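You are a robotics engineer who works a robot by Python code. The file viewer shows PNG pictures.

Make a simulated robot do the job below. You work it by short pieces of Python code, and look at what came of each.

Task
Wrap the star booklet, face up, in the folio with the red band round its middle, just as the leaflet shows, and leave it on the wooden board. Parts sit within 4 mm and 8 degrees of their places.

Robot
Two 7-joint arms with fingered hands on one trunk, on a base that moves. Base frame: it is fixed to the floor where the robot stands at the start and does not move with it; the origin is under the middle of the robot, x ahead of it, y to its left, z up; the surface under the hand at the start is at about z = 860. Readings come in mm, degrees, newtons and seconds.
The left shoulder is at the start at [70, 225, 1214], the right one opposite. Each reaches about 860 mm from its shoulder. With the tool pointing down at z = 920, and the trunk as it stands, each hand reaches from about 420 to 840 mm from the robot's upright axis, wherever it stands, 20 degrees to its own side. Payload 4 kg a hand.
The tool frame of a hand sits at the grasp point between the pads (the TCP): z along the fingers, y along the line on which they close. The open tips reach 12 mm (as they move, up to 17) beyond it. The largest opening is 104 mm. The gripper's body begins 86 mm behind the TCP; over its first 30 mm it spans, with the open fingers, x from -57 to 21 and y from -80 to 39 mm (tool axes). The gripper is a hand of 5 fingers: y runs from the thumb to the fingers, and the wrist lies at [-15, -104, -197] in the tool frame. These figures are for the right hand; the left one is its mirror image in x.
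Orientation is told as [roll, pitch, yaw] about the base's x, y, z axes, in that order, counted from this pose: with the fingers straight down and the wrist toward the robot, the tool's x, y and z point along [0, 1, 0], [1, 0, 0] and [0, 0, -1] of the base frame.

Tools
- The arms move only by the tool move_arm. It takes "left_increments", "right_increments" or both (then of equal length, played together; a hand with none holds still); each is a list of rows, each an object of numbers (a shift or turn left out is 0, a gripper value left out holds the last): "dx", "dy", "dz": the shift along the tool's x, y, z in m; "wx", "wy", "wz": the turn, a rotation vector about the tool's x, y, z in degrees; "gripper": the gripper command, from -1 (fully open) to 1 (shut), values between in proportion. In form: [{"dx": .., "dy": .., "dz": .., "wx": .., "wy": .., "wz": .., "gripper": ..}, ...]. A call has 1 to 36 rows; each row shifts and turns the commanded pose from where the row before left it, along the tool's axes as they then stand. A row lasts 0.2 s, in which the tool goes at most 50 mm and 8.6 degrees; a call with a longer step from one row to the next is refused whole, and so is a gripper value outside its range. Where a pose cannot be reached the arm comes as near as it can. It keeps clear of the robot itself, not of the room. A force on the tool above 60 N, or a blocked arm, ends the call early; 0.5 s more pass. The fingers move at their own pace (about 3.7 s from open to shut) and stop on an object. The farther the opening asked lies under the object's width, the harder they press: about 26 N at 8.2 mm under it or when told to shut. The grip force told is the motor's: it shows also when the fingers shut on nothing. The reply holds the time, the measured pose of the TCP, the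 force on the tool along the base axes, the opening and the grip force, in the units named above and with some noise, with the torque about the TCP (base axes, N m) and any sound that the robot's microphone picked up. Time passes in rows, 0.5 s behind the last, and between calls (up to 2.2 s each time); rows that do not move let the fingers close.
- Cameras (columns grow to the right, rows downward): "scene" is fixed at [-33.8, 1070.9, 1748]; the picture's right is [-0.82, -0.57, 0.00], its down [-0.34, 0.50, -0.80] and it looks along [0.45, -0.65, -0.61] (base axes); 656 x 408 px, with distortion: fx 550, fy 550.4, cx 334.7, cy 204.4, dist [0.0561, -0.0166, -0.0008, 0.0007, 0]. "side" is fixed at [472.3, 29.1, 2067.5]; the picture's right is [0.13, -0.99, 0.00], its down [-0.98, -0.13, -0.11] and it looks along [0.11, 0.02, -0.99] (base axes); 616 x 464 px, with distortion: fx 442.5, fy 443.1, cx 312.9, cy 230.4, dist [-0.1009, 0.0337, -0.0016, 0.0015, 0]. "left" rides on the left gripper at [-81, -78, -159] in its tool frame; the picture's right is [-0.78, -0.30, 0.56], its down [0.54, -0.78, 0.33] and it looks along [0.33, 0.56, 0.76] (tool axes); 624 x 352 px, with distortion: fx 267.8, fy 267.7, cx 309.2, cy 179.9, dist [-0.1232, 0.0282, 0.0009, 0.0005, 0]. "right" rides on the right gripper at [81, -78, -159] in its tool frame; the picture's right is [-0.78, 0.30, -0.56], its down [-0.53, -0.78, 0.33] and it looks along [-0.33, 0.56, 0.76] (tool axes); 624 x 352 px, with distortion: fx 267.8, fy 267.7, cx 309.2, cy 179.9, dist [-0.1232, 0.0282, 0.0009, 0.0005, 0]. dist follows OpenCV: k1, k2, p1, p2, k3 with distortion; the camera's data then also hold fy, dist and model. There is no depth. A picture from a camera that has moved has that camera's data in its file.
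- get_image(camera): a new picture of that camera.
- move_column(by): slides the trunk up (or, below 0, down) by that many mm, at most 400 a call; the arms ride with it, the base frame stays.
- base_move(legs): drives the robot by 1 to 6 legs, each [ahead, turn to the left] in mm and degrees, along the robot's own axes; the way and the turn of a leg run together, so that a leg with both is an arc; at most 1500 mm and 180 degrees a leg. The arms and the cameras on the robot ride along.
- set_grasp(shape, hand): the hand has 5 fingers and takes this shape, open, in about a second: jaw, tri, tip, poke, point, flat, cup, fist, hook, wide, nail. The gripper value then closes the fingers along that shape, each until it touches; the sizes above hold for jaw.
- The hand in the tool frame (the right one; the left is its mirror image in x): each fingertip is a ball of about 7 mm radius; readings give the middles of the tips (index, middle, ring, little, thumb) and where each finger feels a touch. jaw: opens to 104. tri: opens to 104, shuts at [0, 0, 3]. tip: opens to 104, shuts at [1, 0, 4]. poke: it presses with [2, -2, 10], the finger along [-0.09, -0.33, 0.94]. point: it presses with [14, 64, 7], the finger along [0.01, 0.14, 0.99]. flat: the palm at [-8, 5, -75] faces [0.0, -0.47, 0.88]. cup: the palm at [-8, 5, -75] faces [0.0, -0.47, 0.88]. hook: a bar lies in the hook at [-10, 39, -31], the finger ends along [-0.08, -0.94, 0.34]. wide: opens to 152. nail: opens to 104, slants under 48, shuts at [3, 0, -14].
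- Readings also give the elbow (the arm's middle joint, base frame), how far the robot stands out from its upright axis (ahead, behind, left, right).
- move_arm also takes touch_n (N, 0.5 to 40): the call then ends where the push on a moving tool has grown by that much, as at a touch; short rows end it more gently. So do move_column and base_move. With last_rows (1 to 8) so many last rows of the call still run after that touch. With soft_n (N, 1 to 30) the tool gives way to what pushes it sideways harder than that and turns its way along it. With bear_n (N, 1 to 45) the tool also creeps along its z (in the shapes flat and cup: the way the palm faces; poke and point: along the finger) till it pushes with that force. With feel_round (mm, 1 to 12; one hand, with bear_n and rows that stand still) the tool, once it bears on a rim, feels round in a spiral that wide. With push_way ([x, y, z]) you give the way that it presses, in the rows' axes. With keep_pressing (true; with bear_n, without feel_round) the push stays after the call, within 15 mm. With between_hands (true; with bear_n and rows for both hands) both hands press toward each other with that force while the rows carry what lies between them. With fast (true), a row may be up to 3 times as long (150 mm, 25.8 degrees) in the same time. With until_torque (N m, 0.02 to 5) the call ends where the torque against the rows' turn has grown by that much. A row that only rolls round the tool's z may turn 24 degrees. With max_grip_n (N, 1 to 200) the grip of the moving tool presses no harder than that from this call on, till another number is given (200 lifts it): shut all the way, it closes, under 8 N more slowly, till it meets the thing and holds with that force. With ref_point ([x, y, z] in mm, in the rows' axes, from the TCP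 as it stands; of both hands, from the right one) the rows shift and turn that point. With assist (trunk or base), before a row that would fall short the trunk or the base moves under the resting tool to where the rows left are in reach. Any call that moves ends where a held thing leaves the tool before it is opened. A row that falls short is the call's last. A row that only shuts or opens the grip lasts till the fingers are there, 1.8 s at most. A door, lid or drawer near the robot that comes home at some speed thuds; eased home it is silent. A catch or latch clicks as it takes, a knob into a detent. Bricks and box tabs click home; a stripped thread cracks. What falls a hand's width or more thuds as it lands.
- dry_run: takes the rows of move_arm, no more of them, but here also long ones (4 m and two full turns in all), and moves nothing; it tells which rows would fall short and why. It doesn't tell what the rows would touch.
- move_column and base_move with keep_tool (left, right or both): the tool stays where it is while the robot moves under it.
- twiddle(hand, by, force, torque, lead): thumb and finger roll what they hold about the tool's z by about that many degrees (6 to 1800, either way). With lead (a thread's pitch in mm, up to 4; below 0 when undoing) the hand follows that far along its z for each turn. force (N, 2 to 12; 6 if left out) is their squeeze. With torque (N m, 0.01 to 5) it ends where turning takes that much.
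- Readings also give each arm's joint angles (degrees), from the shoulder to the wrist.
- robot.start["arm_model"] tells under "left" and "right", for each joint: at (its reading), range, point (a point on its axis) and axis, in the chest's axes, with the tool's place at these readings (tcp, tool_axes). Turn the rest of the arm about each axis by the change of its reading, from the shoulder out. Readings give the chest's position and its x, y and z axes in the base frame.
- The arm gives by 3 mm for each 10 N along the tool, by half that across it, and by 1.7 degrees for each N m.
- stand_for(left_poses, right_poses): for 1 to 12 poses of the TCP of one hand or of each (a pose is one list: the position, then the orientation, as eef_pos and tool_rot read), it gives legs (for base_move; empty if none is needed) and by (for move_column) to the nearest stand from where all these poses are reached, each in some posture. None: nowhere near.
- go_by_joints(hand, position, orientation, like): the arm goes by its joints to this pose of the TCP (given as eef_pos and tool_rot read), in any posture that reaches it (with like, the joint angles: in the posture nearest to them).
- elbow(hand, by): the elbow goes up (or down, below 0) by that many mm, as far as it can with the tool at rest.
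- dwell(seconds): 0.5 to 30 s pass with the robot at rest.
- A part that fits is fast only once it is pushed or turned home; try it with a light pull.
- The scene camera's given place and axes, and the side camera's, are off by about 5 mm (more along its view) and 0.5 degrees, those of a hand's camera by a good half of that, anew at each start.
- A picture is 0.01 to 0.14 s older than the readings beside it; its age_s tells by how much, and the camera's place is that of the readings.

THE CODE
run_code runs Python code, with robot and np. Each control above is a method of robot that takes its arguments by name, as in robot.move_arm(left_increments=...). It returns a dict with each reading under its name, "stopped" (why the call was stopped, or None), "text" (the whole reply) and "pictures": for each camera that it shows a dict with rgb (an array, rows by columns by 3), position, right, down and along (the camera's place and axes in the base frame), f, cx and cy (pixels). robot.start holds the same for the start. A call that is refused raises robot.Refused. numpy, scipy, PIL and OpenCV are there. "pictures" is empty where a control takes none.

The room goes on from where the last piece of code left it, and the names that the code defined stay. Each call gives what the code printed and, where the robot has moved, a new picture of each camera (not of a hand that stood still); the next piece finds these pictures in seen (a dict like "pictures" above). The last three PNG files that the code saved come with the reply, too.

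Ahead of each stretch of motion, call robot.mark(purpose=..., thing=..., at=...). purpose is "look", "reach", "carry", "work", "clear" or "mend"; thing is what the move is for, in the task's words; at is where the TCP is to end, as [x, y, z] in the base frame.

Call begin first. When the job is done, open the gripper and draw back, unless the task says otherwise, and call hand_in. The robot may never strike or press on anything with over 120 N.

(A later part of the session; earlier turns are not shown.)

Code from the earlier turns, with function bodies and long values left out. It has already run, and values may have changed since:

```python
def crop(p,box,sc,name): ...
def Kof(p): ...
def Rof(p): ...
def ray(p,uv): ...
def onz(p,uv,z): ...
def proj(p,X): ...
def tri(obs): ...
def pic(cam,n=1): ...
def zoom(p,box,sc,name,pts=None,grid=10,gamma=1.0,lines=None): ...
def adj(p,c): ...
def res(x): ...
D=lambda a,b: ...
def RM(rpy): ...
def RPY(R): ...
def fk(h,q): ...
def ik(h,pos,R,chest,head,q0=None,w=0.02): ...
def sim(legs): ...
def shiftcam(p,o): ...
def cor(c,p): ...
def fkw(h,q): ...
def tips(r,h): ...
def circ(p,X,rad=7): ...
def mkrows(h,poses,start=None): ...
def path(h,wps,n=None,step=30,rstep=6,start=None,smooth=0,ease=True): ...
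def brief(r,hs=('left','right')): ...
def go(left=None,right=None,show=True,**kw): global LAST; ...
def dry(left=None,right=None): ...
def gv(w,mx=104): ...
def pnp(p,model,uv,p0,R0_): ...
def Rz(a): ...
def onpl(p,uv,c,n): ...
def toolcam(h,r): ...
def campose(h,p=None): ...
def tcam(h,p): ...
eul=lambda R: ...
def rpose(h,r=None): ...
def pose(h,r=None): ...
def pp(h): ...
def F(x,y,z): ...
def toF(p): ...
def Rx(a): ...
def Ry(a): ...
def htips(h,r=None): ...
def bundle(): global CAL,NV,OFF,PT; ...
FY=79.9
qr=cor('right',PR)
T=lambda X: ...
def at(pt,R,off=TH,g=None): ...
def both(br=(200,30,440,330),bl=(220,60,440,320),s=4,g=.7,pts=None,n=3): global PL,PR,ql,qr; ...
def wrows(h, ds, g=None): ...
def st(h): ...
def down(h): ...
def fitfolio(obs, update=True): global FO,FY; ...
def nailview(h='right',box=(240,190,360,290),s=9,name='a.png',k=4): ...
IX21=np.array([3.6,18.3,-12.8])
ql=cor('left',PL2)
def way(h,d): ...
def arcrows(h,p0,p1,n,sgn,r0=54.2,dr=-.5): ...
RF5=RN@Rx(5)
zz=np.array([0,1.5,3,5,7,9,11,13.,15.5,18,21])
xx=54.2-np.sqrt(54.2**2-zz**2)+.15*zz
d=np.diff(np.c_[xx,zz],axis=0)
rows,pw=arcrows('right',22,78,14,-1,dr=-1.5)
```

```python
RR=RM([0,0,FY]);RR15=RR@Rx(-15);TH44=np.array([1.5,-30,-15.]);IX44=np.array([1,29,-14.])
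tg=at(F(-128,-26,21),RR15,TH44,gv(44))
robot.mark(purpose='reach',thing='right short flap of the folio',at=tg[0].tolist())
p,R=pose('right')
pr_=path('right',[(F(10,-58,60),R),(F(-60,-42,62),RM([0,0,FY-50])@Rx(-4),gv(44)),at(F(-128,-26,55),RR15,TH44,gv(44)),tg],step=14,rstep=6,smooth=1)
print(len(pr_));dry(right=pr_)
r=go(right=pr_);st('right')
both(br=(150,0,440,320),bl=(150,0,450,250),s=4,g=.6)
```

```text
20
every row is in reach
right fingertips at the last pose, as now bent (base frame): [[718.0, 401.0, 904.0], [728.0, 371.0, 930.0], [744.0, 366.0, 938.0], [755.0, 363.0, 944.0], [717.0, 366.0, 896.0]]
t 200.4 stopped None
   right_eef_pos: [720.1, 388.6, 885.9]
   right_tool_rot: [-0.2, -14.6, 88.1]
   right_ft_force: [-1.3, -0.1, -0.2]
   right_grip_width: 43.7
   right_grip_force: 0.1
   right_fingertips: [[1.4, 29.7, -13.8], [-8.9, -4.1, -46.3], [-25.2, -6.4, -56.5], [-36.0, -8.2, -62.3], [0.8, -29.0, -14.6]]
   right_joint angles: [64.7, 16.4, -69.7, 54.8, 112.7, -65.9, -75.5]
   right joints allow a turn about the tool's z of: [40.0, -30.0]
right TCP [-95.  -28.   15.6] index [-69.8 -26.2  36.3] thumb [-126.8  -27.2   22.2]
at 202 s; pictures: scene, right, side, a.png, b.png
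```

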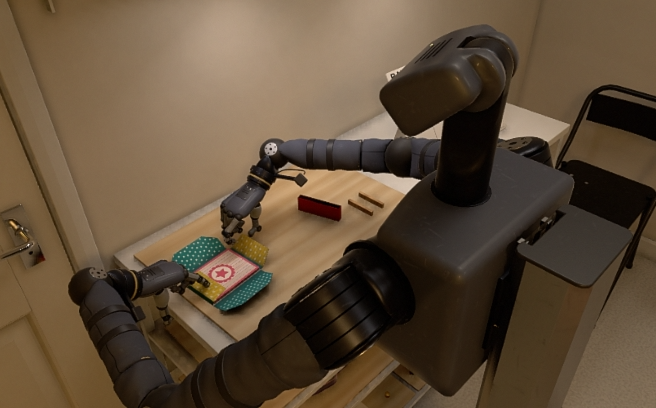

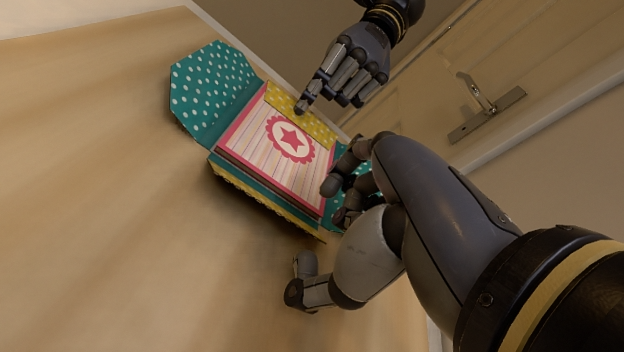

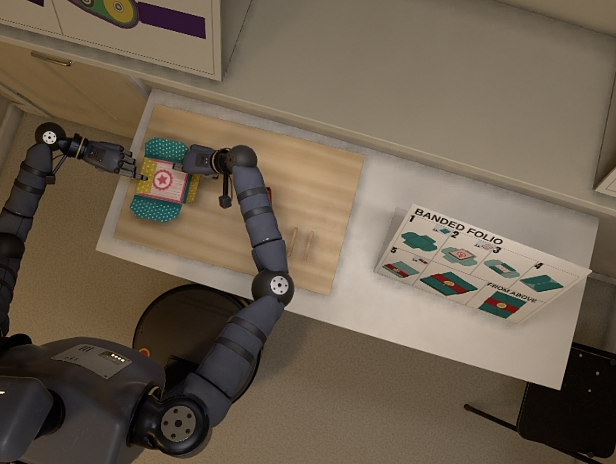

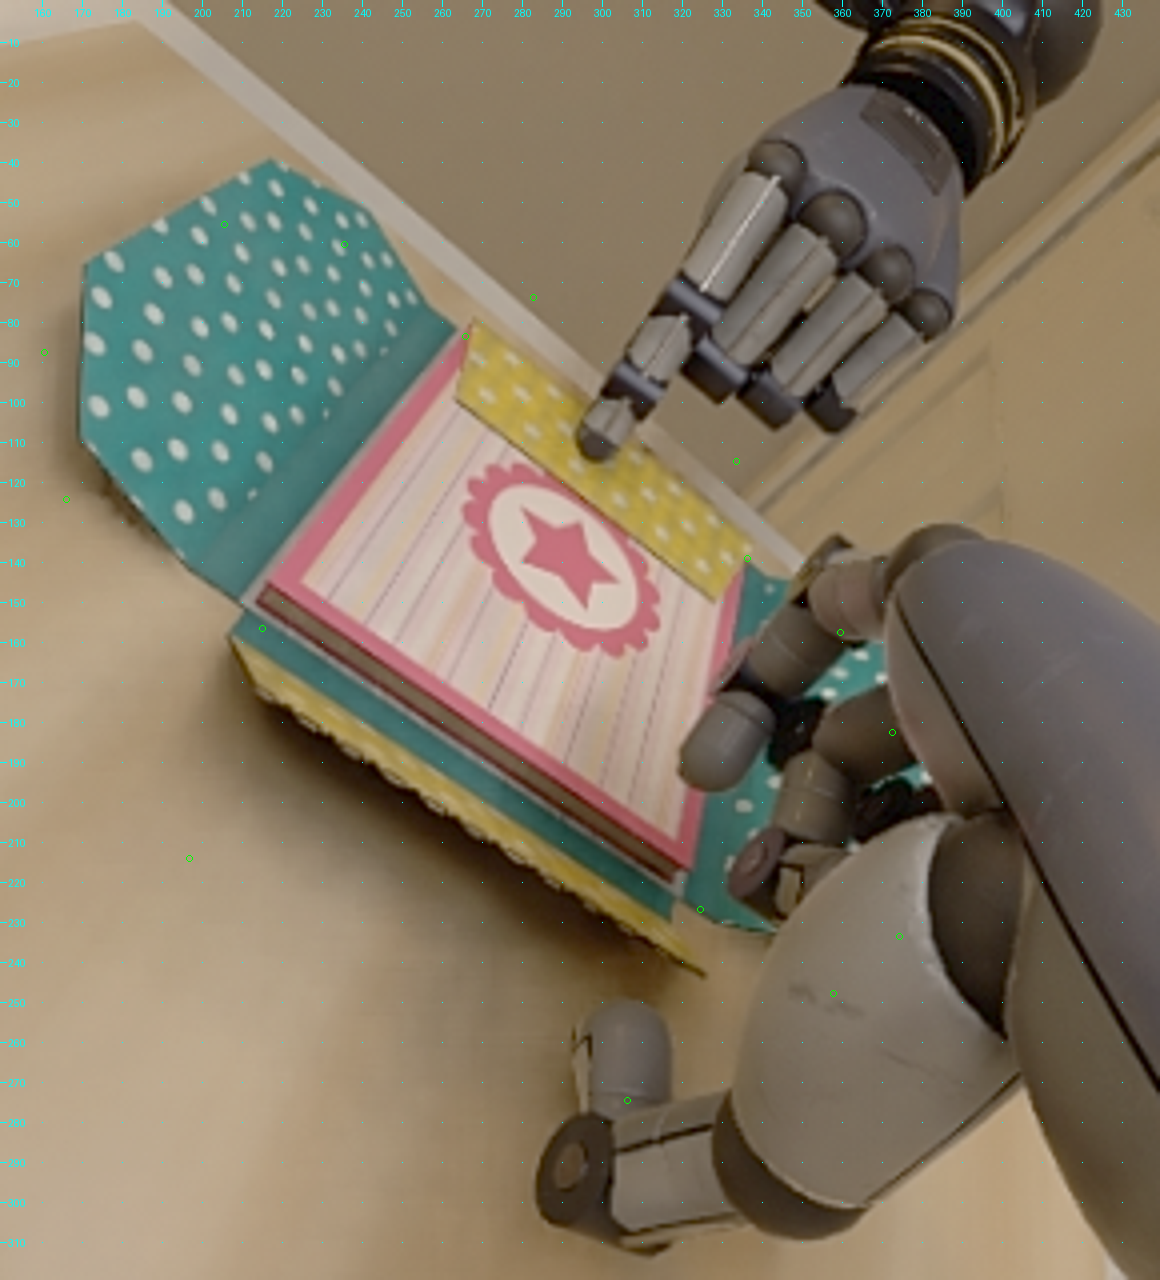

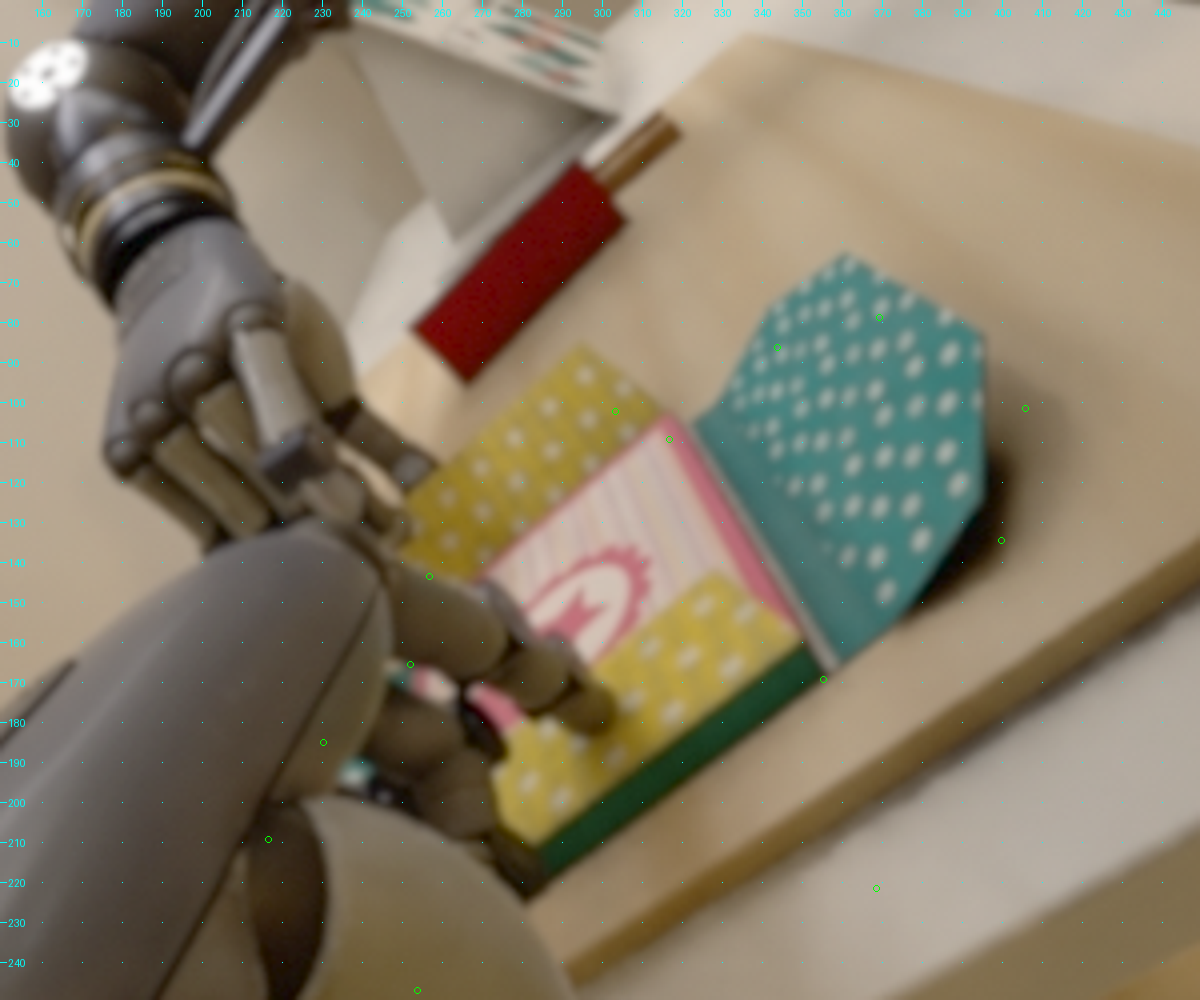

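```python
fitfolio([(qr,'bNR',(209.7,151)),(qr,'bNL',(263.3,80.7)),(qr,'bFR',(319.3,224.5)),(ql,'bNL',(358.5,167)),(ql,'bNR',(322,106))])
RR=RM([0,0,FY]);RR15=RR@Rx(-15);st('left');st('right')
W=[(-113,22,15),(-101,30,15),(-88,38,15),(-72,41,14),(-60,36,12),(-50,28,8),(-42,23,4),(-35,20.5,0)]
robot.mark(purpose='work',thing='right short flap of the folio',at=at(F(-34,-27,16),RR,TH44)[0].tolist())
pr_=path('right',[at(F(a,-28,b),RR@Rx(-t),TH44) for a,b,t in W],step=6.5,smooth=.4)
t=robot.dry_run(right_increments=mkrows('right',pr_))['text'];print(len(pr_),t)
if t.startswith('every'):
    r=go(right=pr_,show=('left','right'));st('right')
    both(br=(150,40,440,330),bl=(150,0,450,250),s=4,g=.6)
```

```text
folio [691.1 484.   86.7 870.3] moved [0.1 4.7] -1.1 res 1.17
left TCP [93.4  2.4  1. ] index [46.   7.  14.8] thumb [148.1  -2.7 -20.9]
  touch [array([45.4,  7.5,  8.3]), None, None, None, None]
right TCP [-94.6 -34.4  15.4] index [-69.4 -32.4  36.2] thumb [-126.4  -34.4   22.2]
17 every row is in reach
right fingertips at the last pose, as now bent (base frame): [[721.0, 507.0, 890.0], [729.0, 473.0, 923.0], [745.0, 469.0, 932.0], [756.0, 467.0, 938.0], [717.0, 448.0, 891.0]]
t 209.7 stopped None
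   left_eef_pos: [695.9, 578.9, 871.2]
   left_tool_rot: [0.0, -19.8, -99.4]
   left_ft_force: [-0.5, 0.4, 5.5]
   left_still pressing with: 5
   left_grip_width: 92.3
   left_grip_force: 0.1
   left_fingertips: [[-0.6, 49.8, 5.3], [9.0, -3.7, -47.3], [24.9, -6.7, -54.6], [36.6, -7.6, -61.4], [-0.6, -59.1, 2.0]]
   left_touch: [[-0.5, 48.0, 8.6], -, -, -, -]
   left_joint angles: [35.0, 32.2, -22.4, 72.7, 94.9, -87.5, -78.5]
   right_eef_pos: [721.2, 477.6, 876.1]
   right_tool_rot: [-0.2, -0.2, 86.6]
   right_ft_force: [-0.2, 1.2, 2.0]
   right_grip_width: 44.2
   right_grip_force: 0.1
   right_fingertips: [[1.4, 29.7, -13.8], [-8.9, -4.1, -46.3], [-25.2, -6.4, -56.5], [-36.0, -8.2, -62.3], [0.8, -30.2, -16.0]]
   right_touch: [-, -, -, -, [-2.4, -30.0, -7.3]]
   right_joint angles: [71.3, 2.5, -81.0, 50.8, 101.0, -61.0, -57.5]
   right joints allow a turn about the tool's z of: [150.0, -20.0]
right TCP [ -4.9 -31.    5.8] index [ 24.8 -29.7  19.5] thumb [-35.3 -30.   21.7]
  touch [None, None, None, None, array([-35.3, -33.4,  12.9])]
at 211 s; pictures: scene, right, side, a.png, b.png
```

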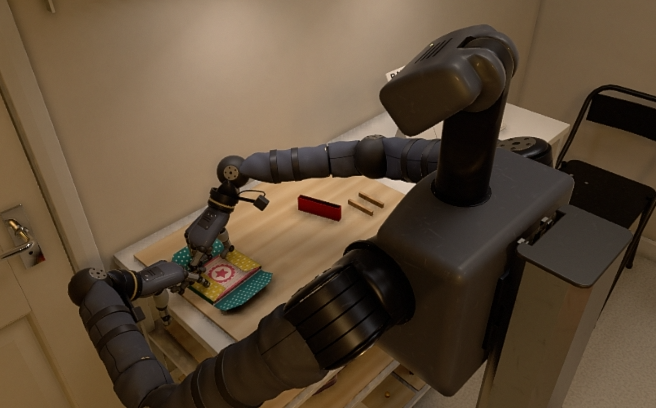

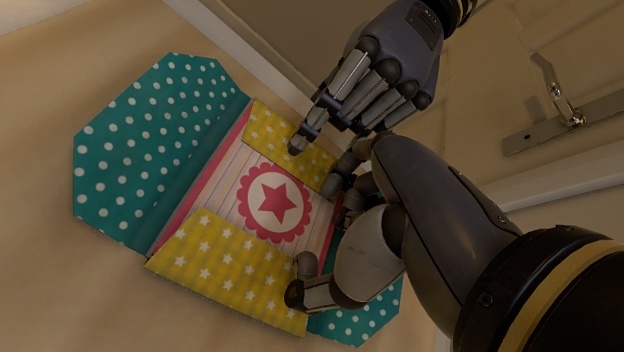

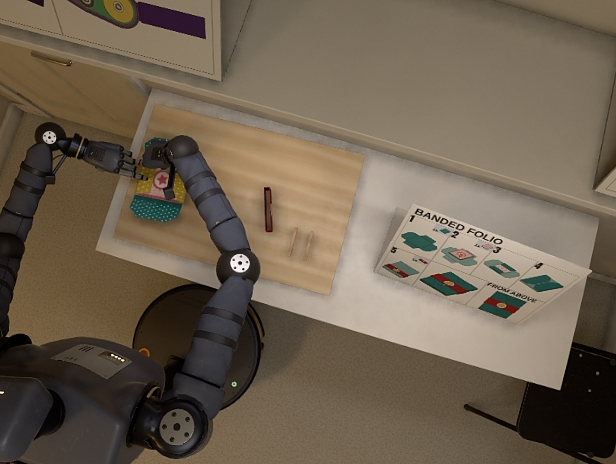

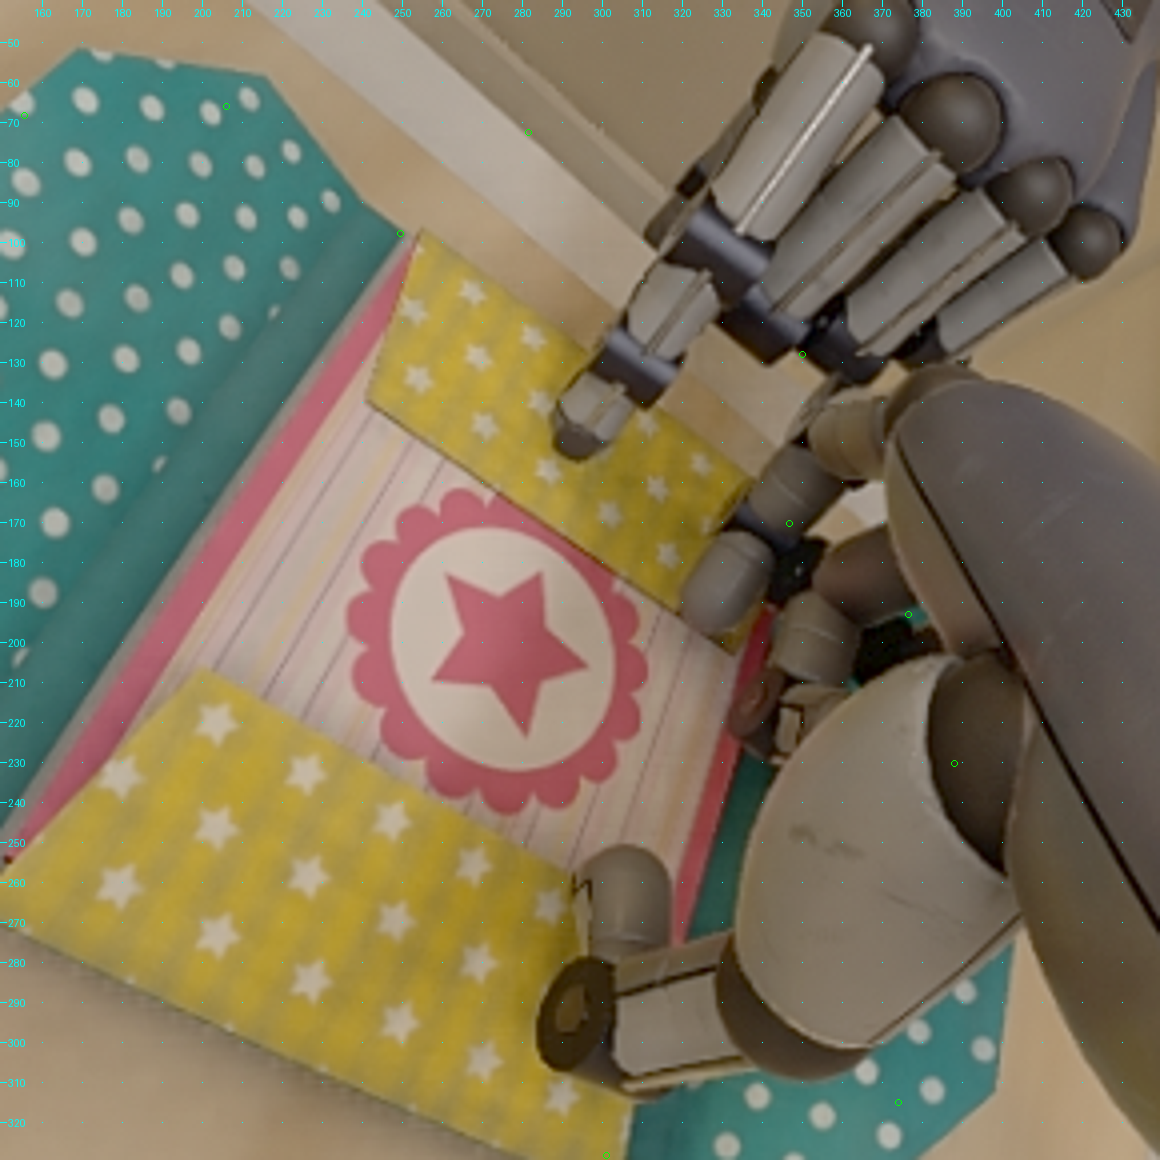

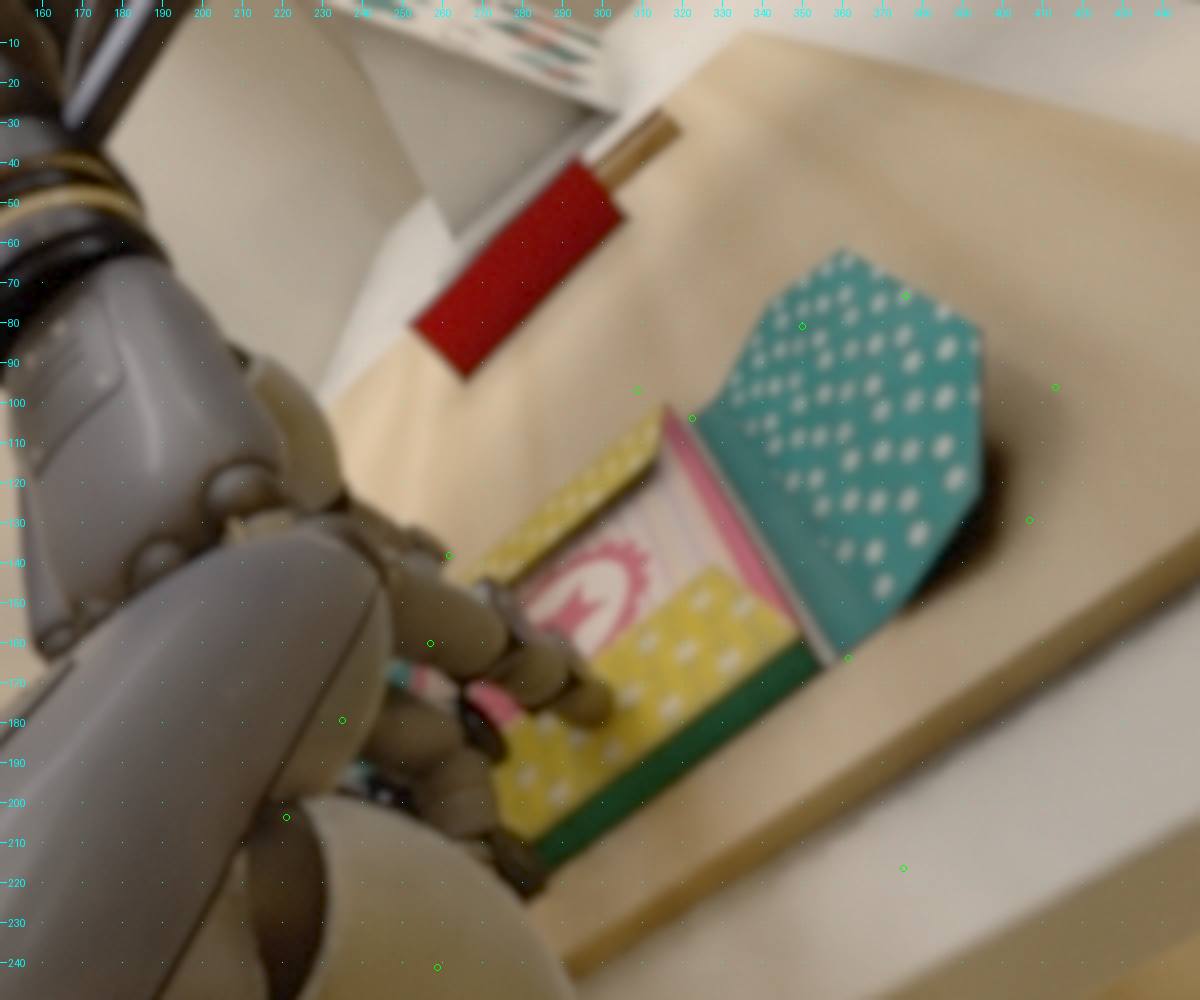

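```python
Yn=Rz(FY)[:,1];Xn=Rz(FY)[:,0]
zoom(qr,(125,190,225,290),11,'a.png',gamma=.7,pts=[F(-70,54.3,0),F(-70,53,8.5),F(-28,44.2,8.5)],grid=5)
print('tip',toF(onpl(qr,(200,206),F(0,44.2,0),Yn)),toF(tri([(qr,(200,206)),(ql,(313,113))])[0]),'h2',toF(onpl(qr,(144,265.5),F(0,53,0),Yn)))
print('left tip',toF(onpl(qr,(241,139),F(0,44.2,0),Yn)),'h2',toF(onpl(qr,(254.7,96.3),F(0,53,0),Yn)))
print('star',toF(onz(qr,(276.3,200.6),877)))
```

```text
tip [-39.3  44.2  29.8] [-33.8  42.8  14.1] h2 [-83.6  53.  121.1]
left tip [11.5 44.2 27.8] h2 [-44.8  53.  123.7]
star [-0.5 -0.2  7. ]
at 211 s; pictures: a.png
```

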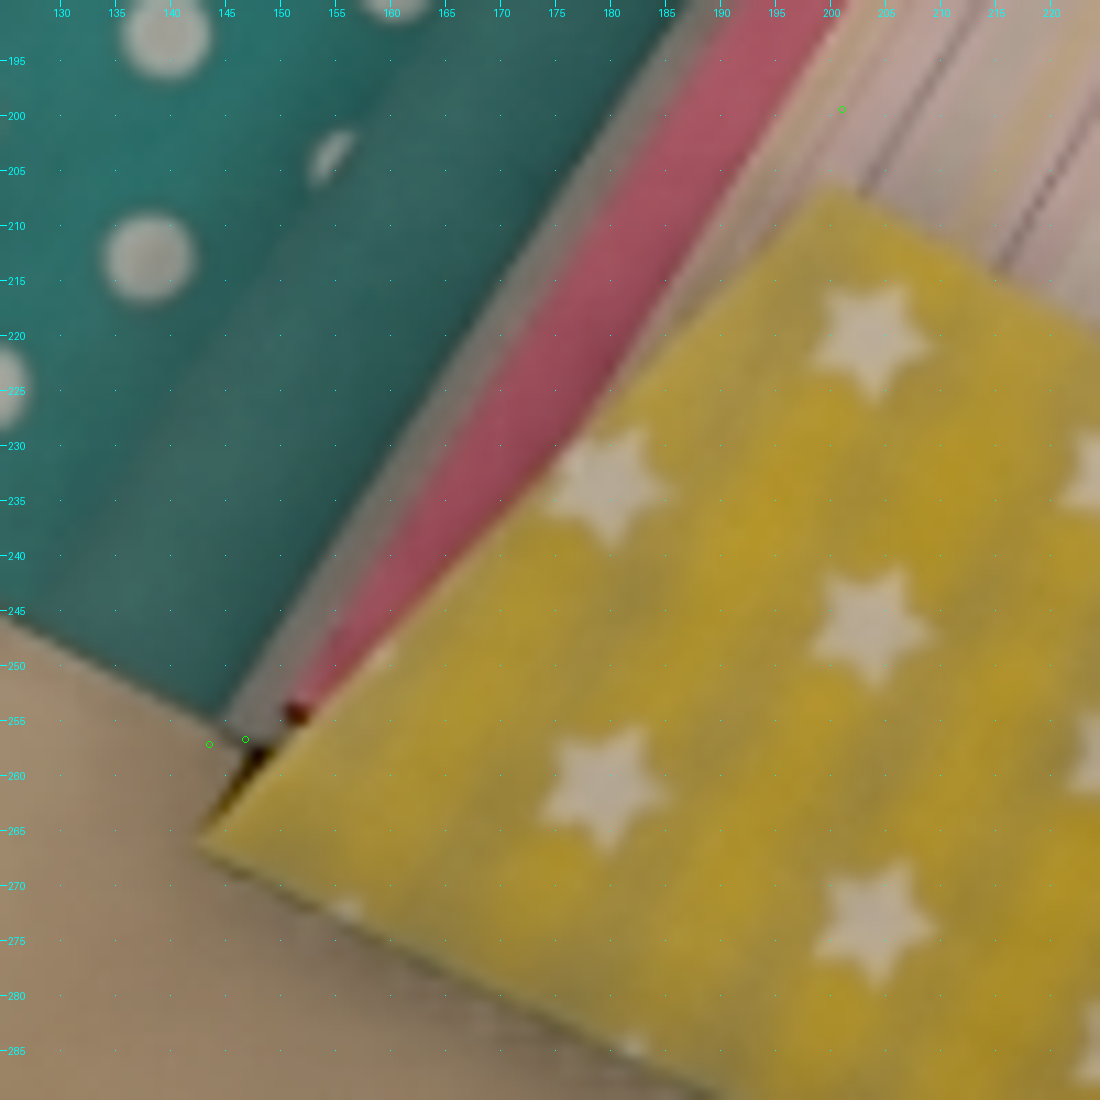

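```python
W=[(-55,23.5,4),(-75,24,10),(-88,20,12),(-91,11,12),(-85,9.5,12),(-78,9.5,12)]
robot.mark(purpose='mend',thing='right short flap of the folio',at=at(F(-78,-27,9.5),RR@Rx(-12),TH44)[0].tolist())
pr_=path('right',[at(F(a,-26,b),RR@Rx(-t),TH44) for a,b,t in W],step=5.5,smooth=.3)
r=go(right=pr_,show=('left','right'));st('right')
both(br=(150,60,440,330),bl=(150,0,450,250),s=4,g=.6,pts=[F(-70,54.3,0),F(-70,53,8.5),F(70,54.3,0),F(0,0,7)])
```

```text
t 214.9 stopped None
   left_eef_pos: [695.8, 578.4, 870.1]
   left_tool_rot: [-0.1, -19.9, -99.4]
   left_ft_force: [-0.7, 1.4, 6.6]
   left_still pressing with: 5
   left_grip_width: 90.1
   left_grip_force: 0.0
   left_fingertips: [[-0.6, 48.4, 4.2], [9.0, -3.7, -47.3], [24.9, -6.7, -54.6], [36.6, -7.6, -61.4], [-0.6, -59.1, 2.0]]
   left_touch: [[-0.4, 47.2, 9.5], -, -, -, -]
   left_joint angles: [35.1, 32.1, -22.4, 72.4, 95.0, -87.6, -78.7]
   right_eef_pos: [714.4, 434.2, 871.2]
   right_tool_rot: [0.3, -12.0, 87.0]
   right_ft_force: [0.3, -2.7, 0.6]
   right_grip_width: 43.7
   right_grip_force: 0.1
   right_fingertips: [[1.4, 29.7, -13.8], [-8.9, -4.1, -46.3], [-25.2, -6.4, -56.5], [-36.0, -8.2, -62.3], [0.8, -30.9, -14.9]]
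   right_touch: [-, -, -, -, [1.9, -24.9, -11.1]]
   right_joint angles: [64.4, 11.3, -72.0, 54.9, 107.6, -61.7, -69.2]
   right joints allow a turn about the tool's z of: [40.0, -30.0]
right TCP [-47.2 -27.5  -0.4] index [-21.1 -26.3  19.1] thumb [-80.5 -27.3   7.7]
  touch [None, None, None, None, array([-73.7, -26.1,   5.1])]
at 216 s; pictures: scene, right, side, a.png, b.png
```

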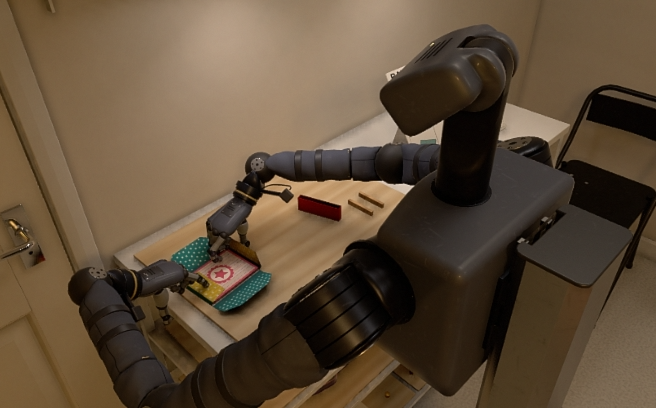

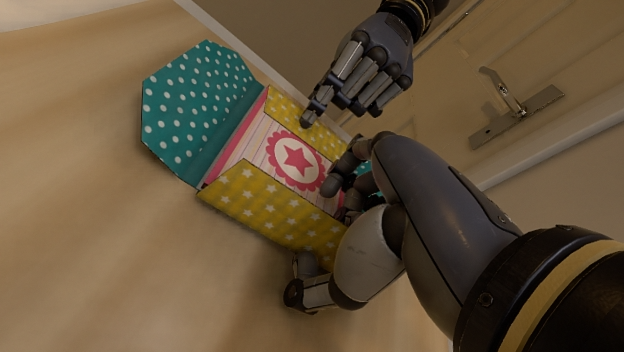

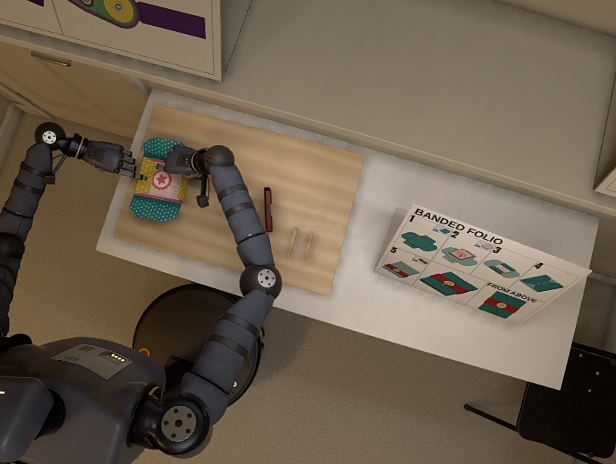

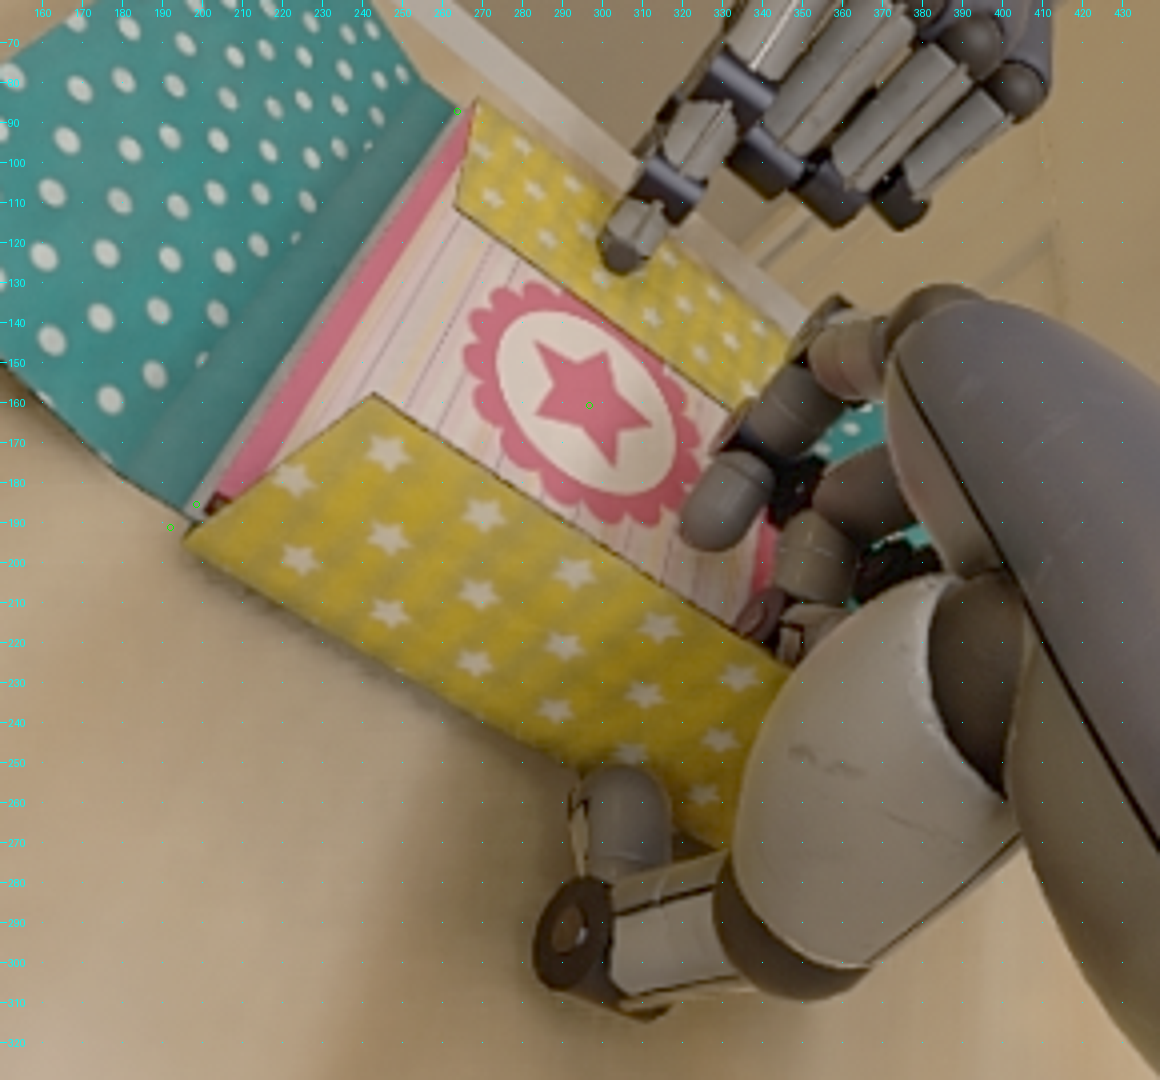

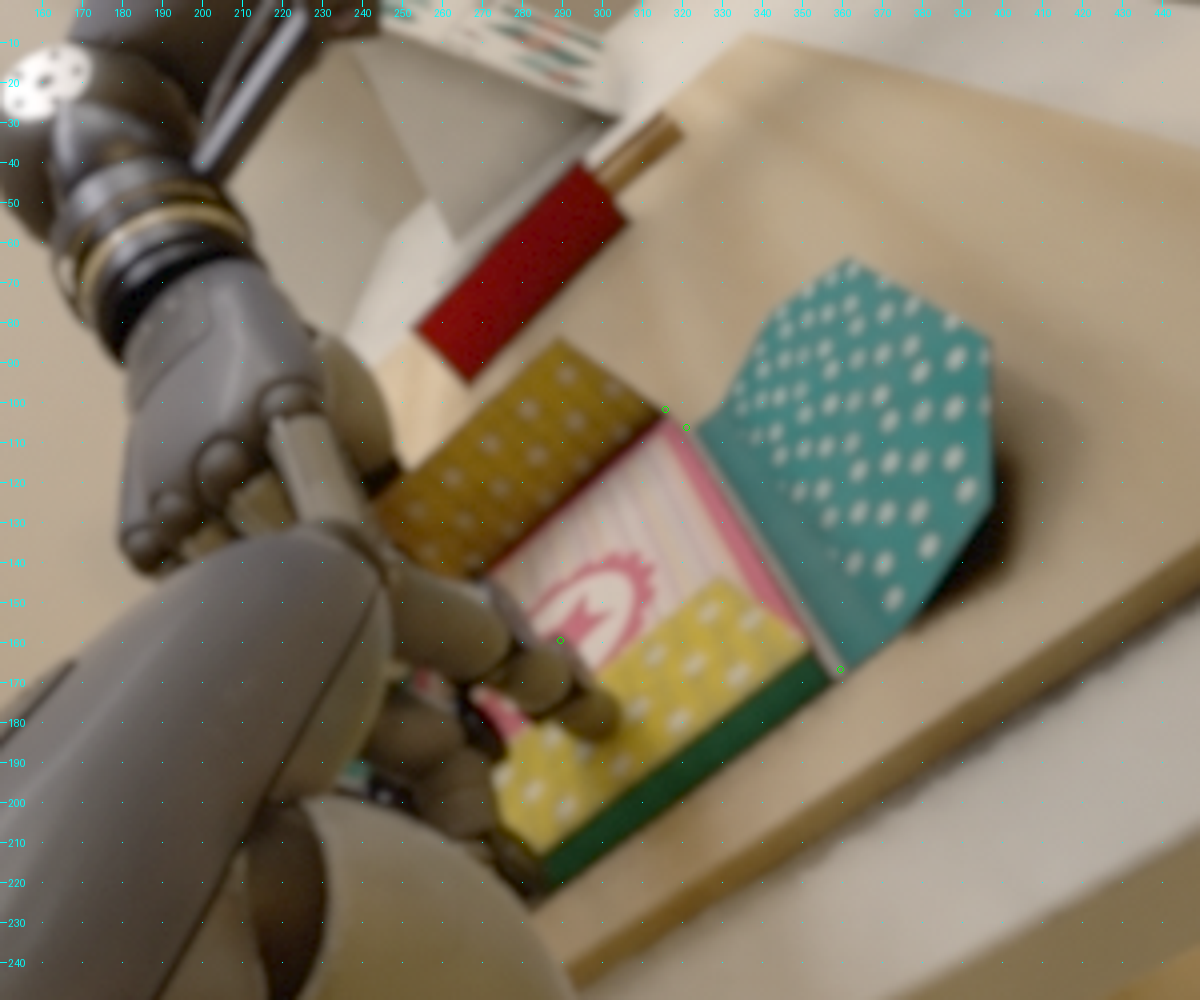

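```python
r=go(right=wrows('right',[[.5,0,1.5],[1.2,0,1.5],[1.8,0,1],[2,0,.3],[1.5,0,-.2]]),show=('left','right'));st('right')
both(br=(150,120,350,300),bl=(200,50,420,230),s=6,g=.6,pts=[F(-68,54.3,0),F(-68,53,8.5),F(72,54.3,0),F(2,0,7)])
```

```text
t 219.9 stopped None
   left_eef_pos: [697.1, 579.5, 870.2]
   left_tool_rot: [-0.1, -19.8, -99.4]
   left_ft_force: [-1.1, 2.4, 5.1]
   left_still pressing with: 5
   left_grip_width: 89.8
   left_grip_force: 0.0
   left_fingertips: [[-0.6, 48.4, 4.2], [9.0, -3.7, -47.3], [24.9, -6.7, -54.6], [36.6, -7.6, -61.4], [-0.6, -59.1, 2.0]]
   left_touch: [[-0.8, 46.1, 8.3], -, -, -, -]
   left_joint angles: [35.2, 32.2, -22.3, 72.5, 94.9, -87.7, -78.5]
   right_eef_pos: [716.8, 441.8, 874.9]
   right_tool_rot: [0.4, -11.9, 86.9]
   right_ft_force: [1.7, -4.8, -1.0]
   right_grip_width: 44.3
   right_grip_force: 0.1
   right_fingertips: [[1.4, 29.7, -13.8], [-8.9, -4.1, -46.3], [-25.2, -6.4, -56.5], [-36.0, -8.2, -62.3], [1.1, -30.4, -15.7]]
   right_touch: [-, [-8.9, -11.1, -47.0], -, -, [0.5, -25.1, -9.1]]
   right_joint angles: [64.7, 10.6, -71.9, 54.6, 107.4, -61.6, -68.6]
   right joints allow a turn about the tool's z of: [40.0, -30.0]
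right TCP [-41.8 -28.1   3.5] index [-15.7 -26.6  22.9] thumb [-74.9 -27.2  12.4]
  touch [None, array([-62.3, -37.4,  46.8]), None, None, array([-68.3, -27.7,   7. ])]
at 221 s; pictures: scene, right, side, a.png, b.png
```

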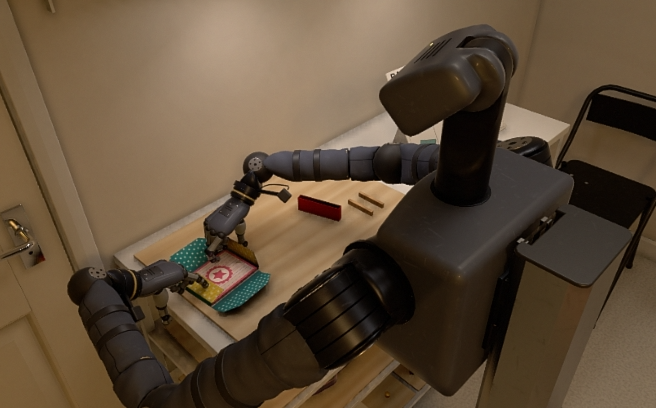

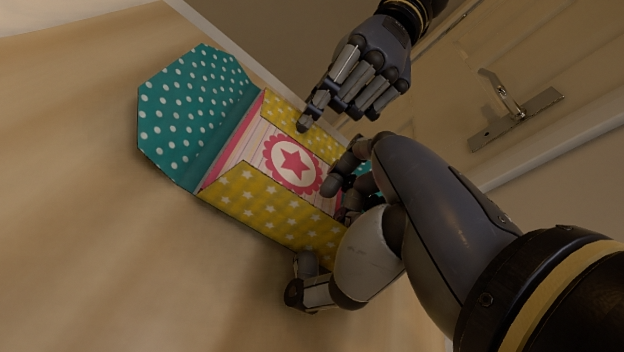

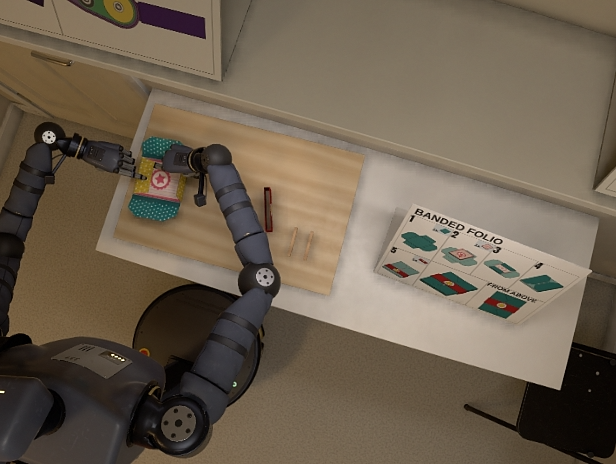

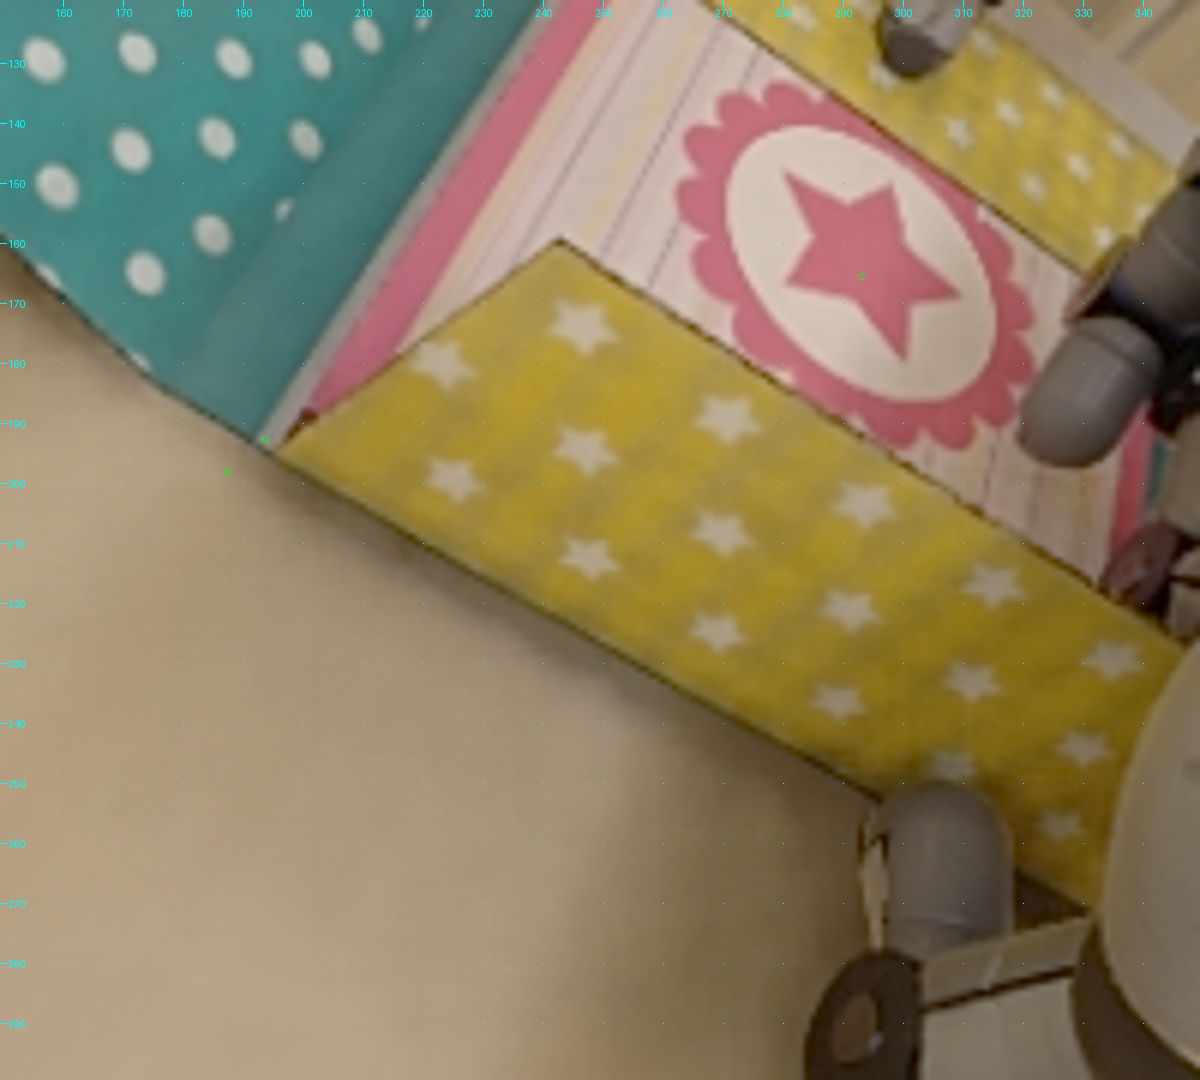

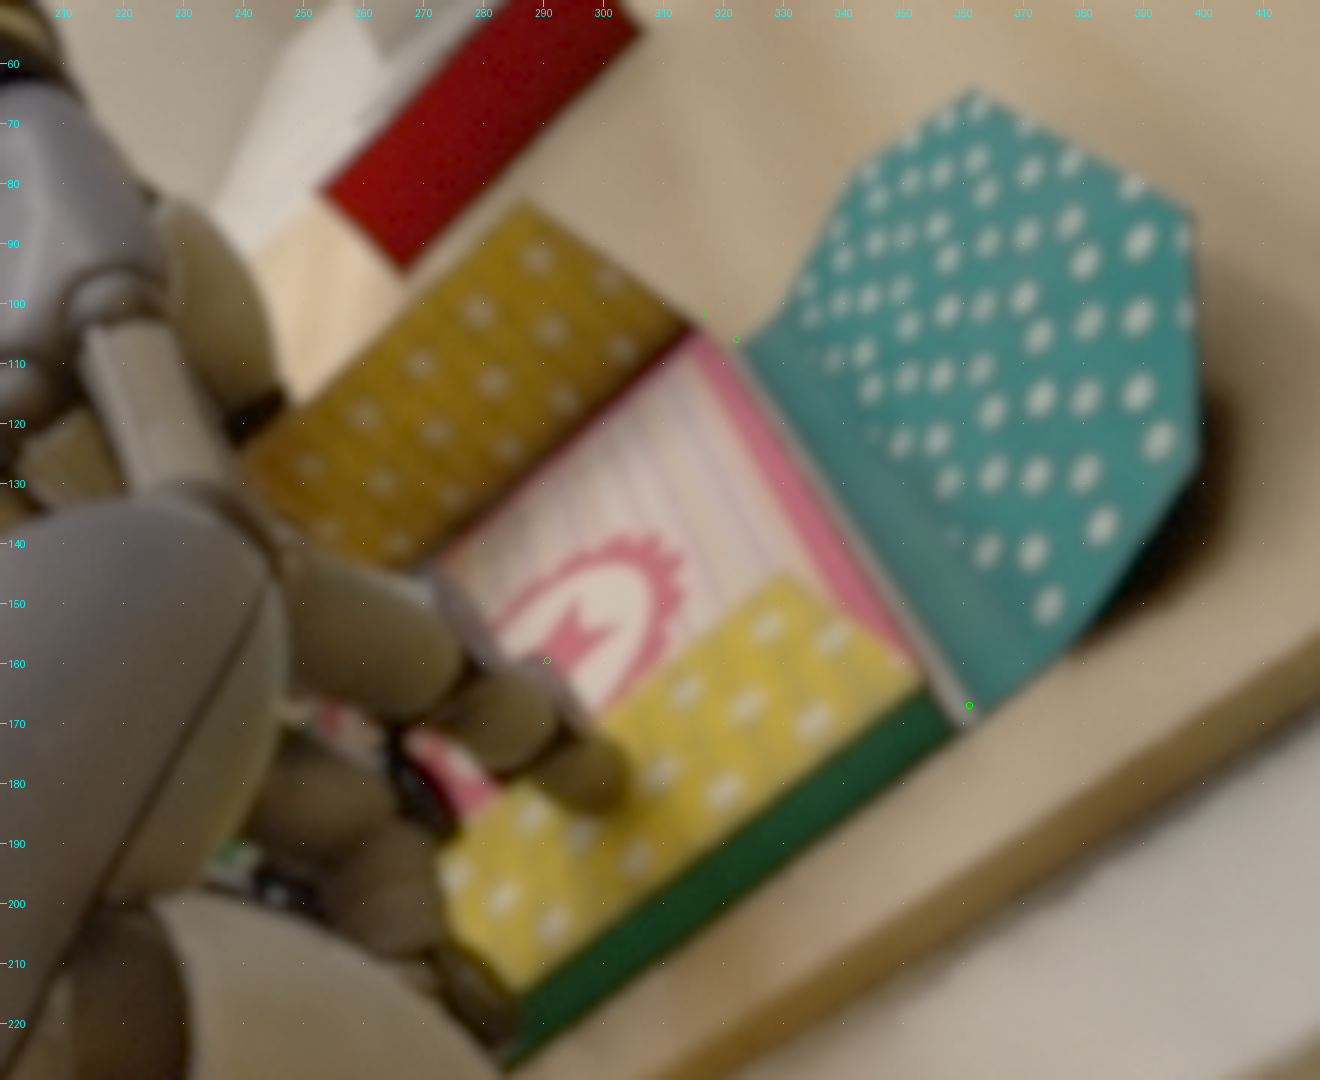

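```python
print('base corner',toF(tri([(qr,(192,194)),(ql,(323,107.5))])[0]),toF(onz(qr,(192,194),870)))
print('h2',toF(tri([(qr,(195,195.5)),(ql,(315,103))])[0]))
print('tip',toF(tri([(qr,(242.5,159)),(ql,(286.7,82.3))])[0]))
print('booklet corner',toF(tri([(qr,(202.5,188.5)),(ql,(315.8,104))])[0]))
zoom(qr,(175,170,225,215),22,'a.png',gamma=.7,grid=5)
zoom(pic('scene',6),(200,225,290,300),12,'b.png',gamma=.6)
zoom(pic('side',6),(125,130,215,230),10,'c.png',gamma=.6)
```

```text
base corner [-63.8  53.8  -0.2] [-63.9  53.4   0. ]
h2 [-69.1  50.9   8.5]
tip [-64.3  42.3  50.1]
booklet corner [-63.   50.3   9.3]
at 225 s; pictures: a.png, b.png, c.png
```

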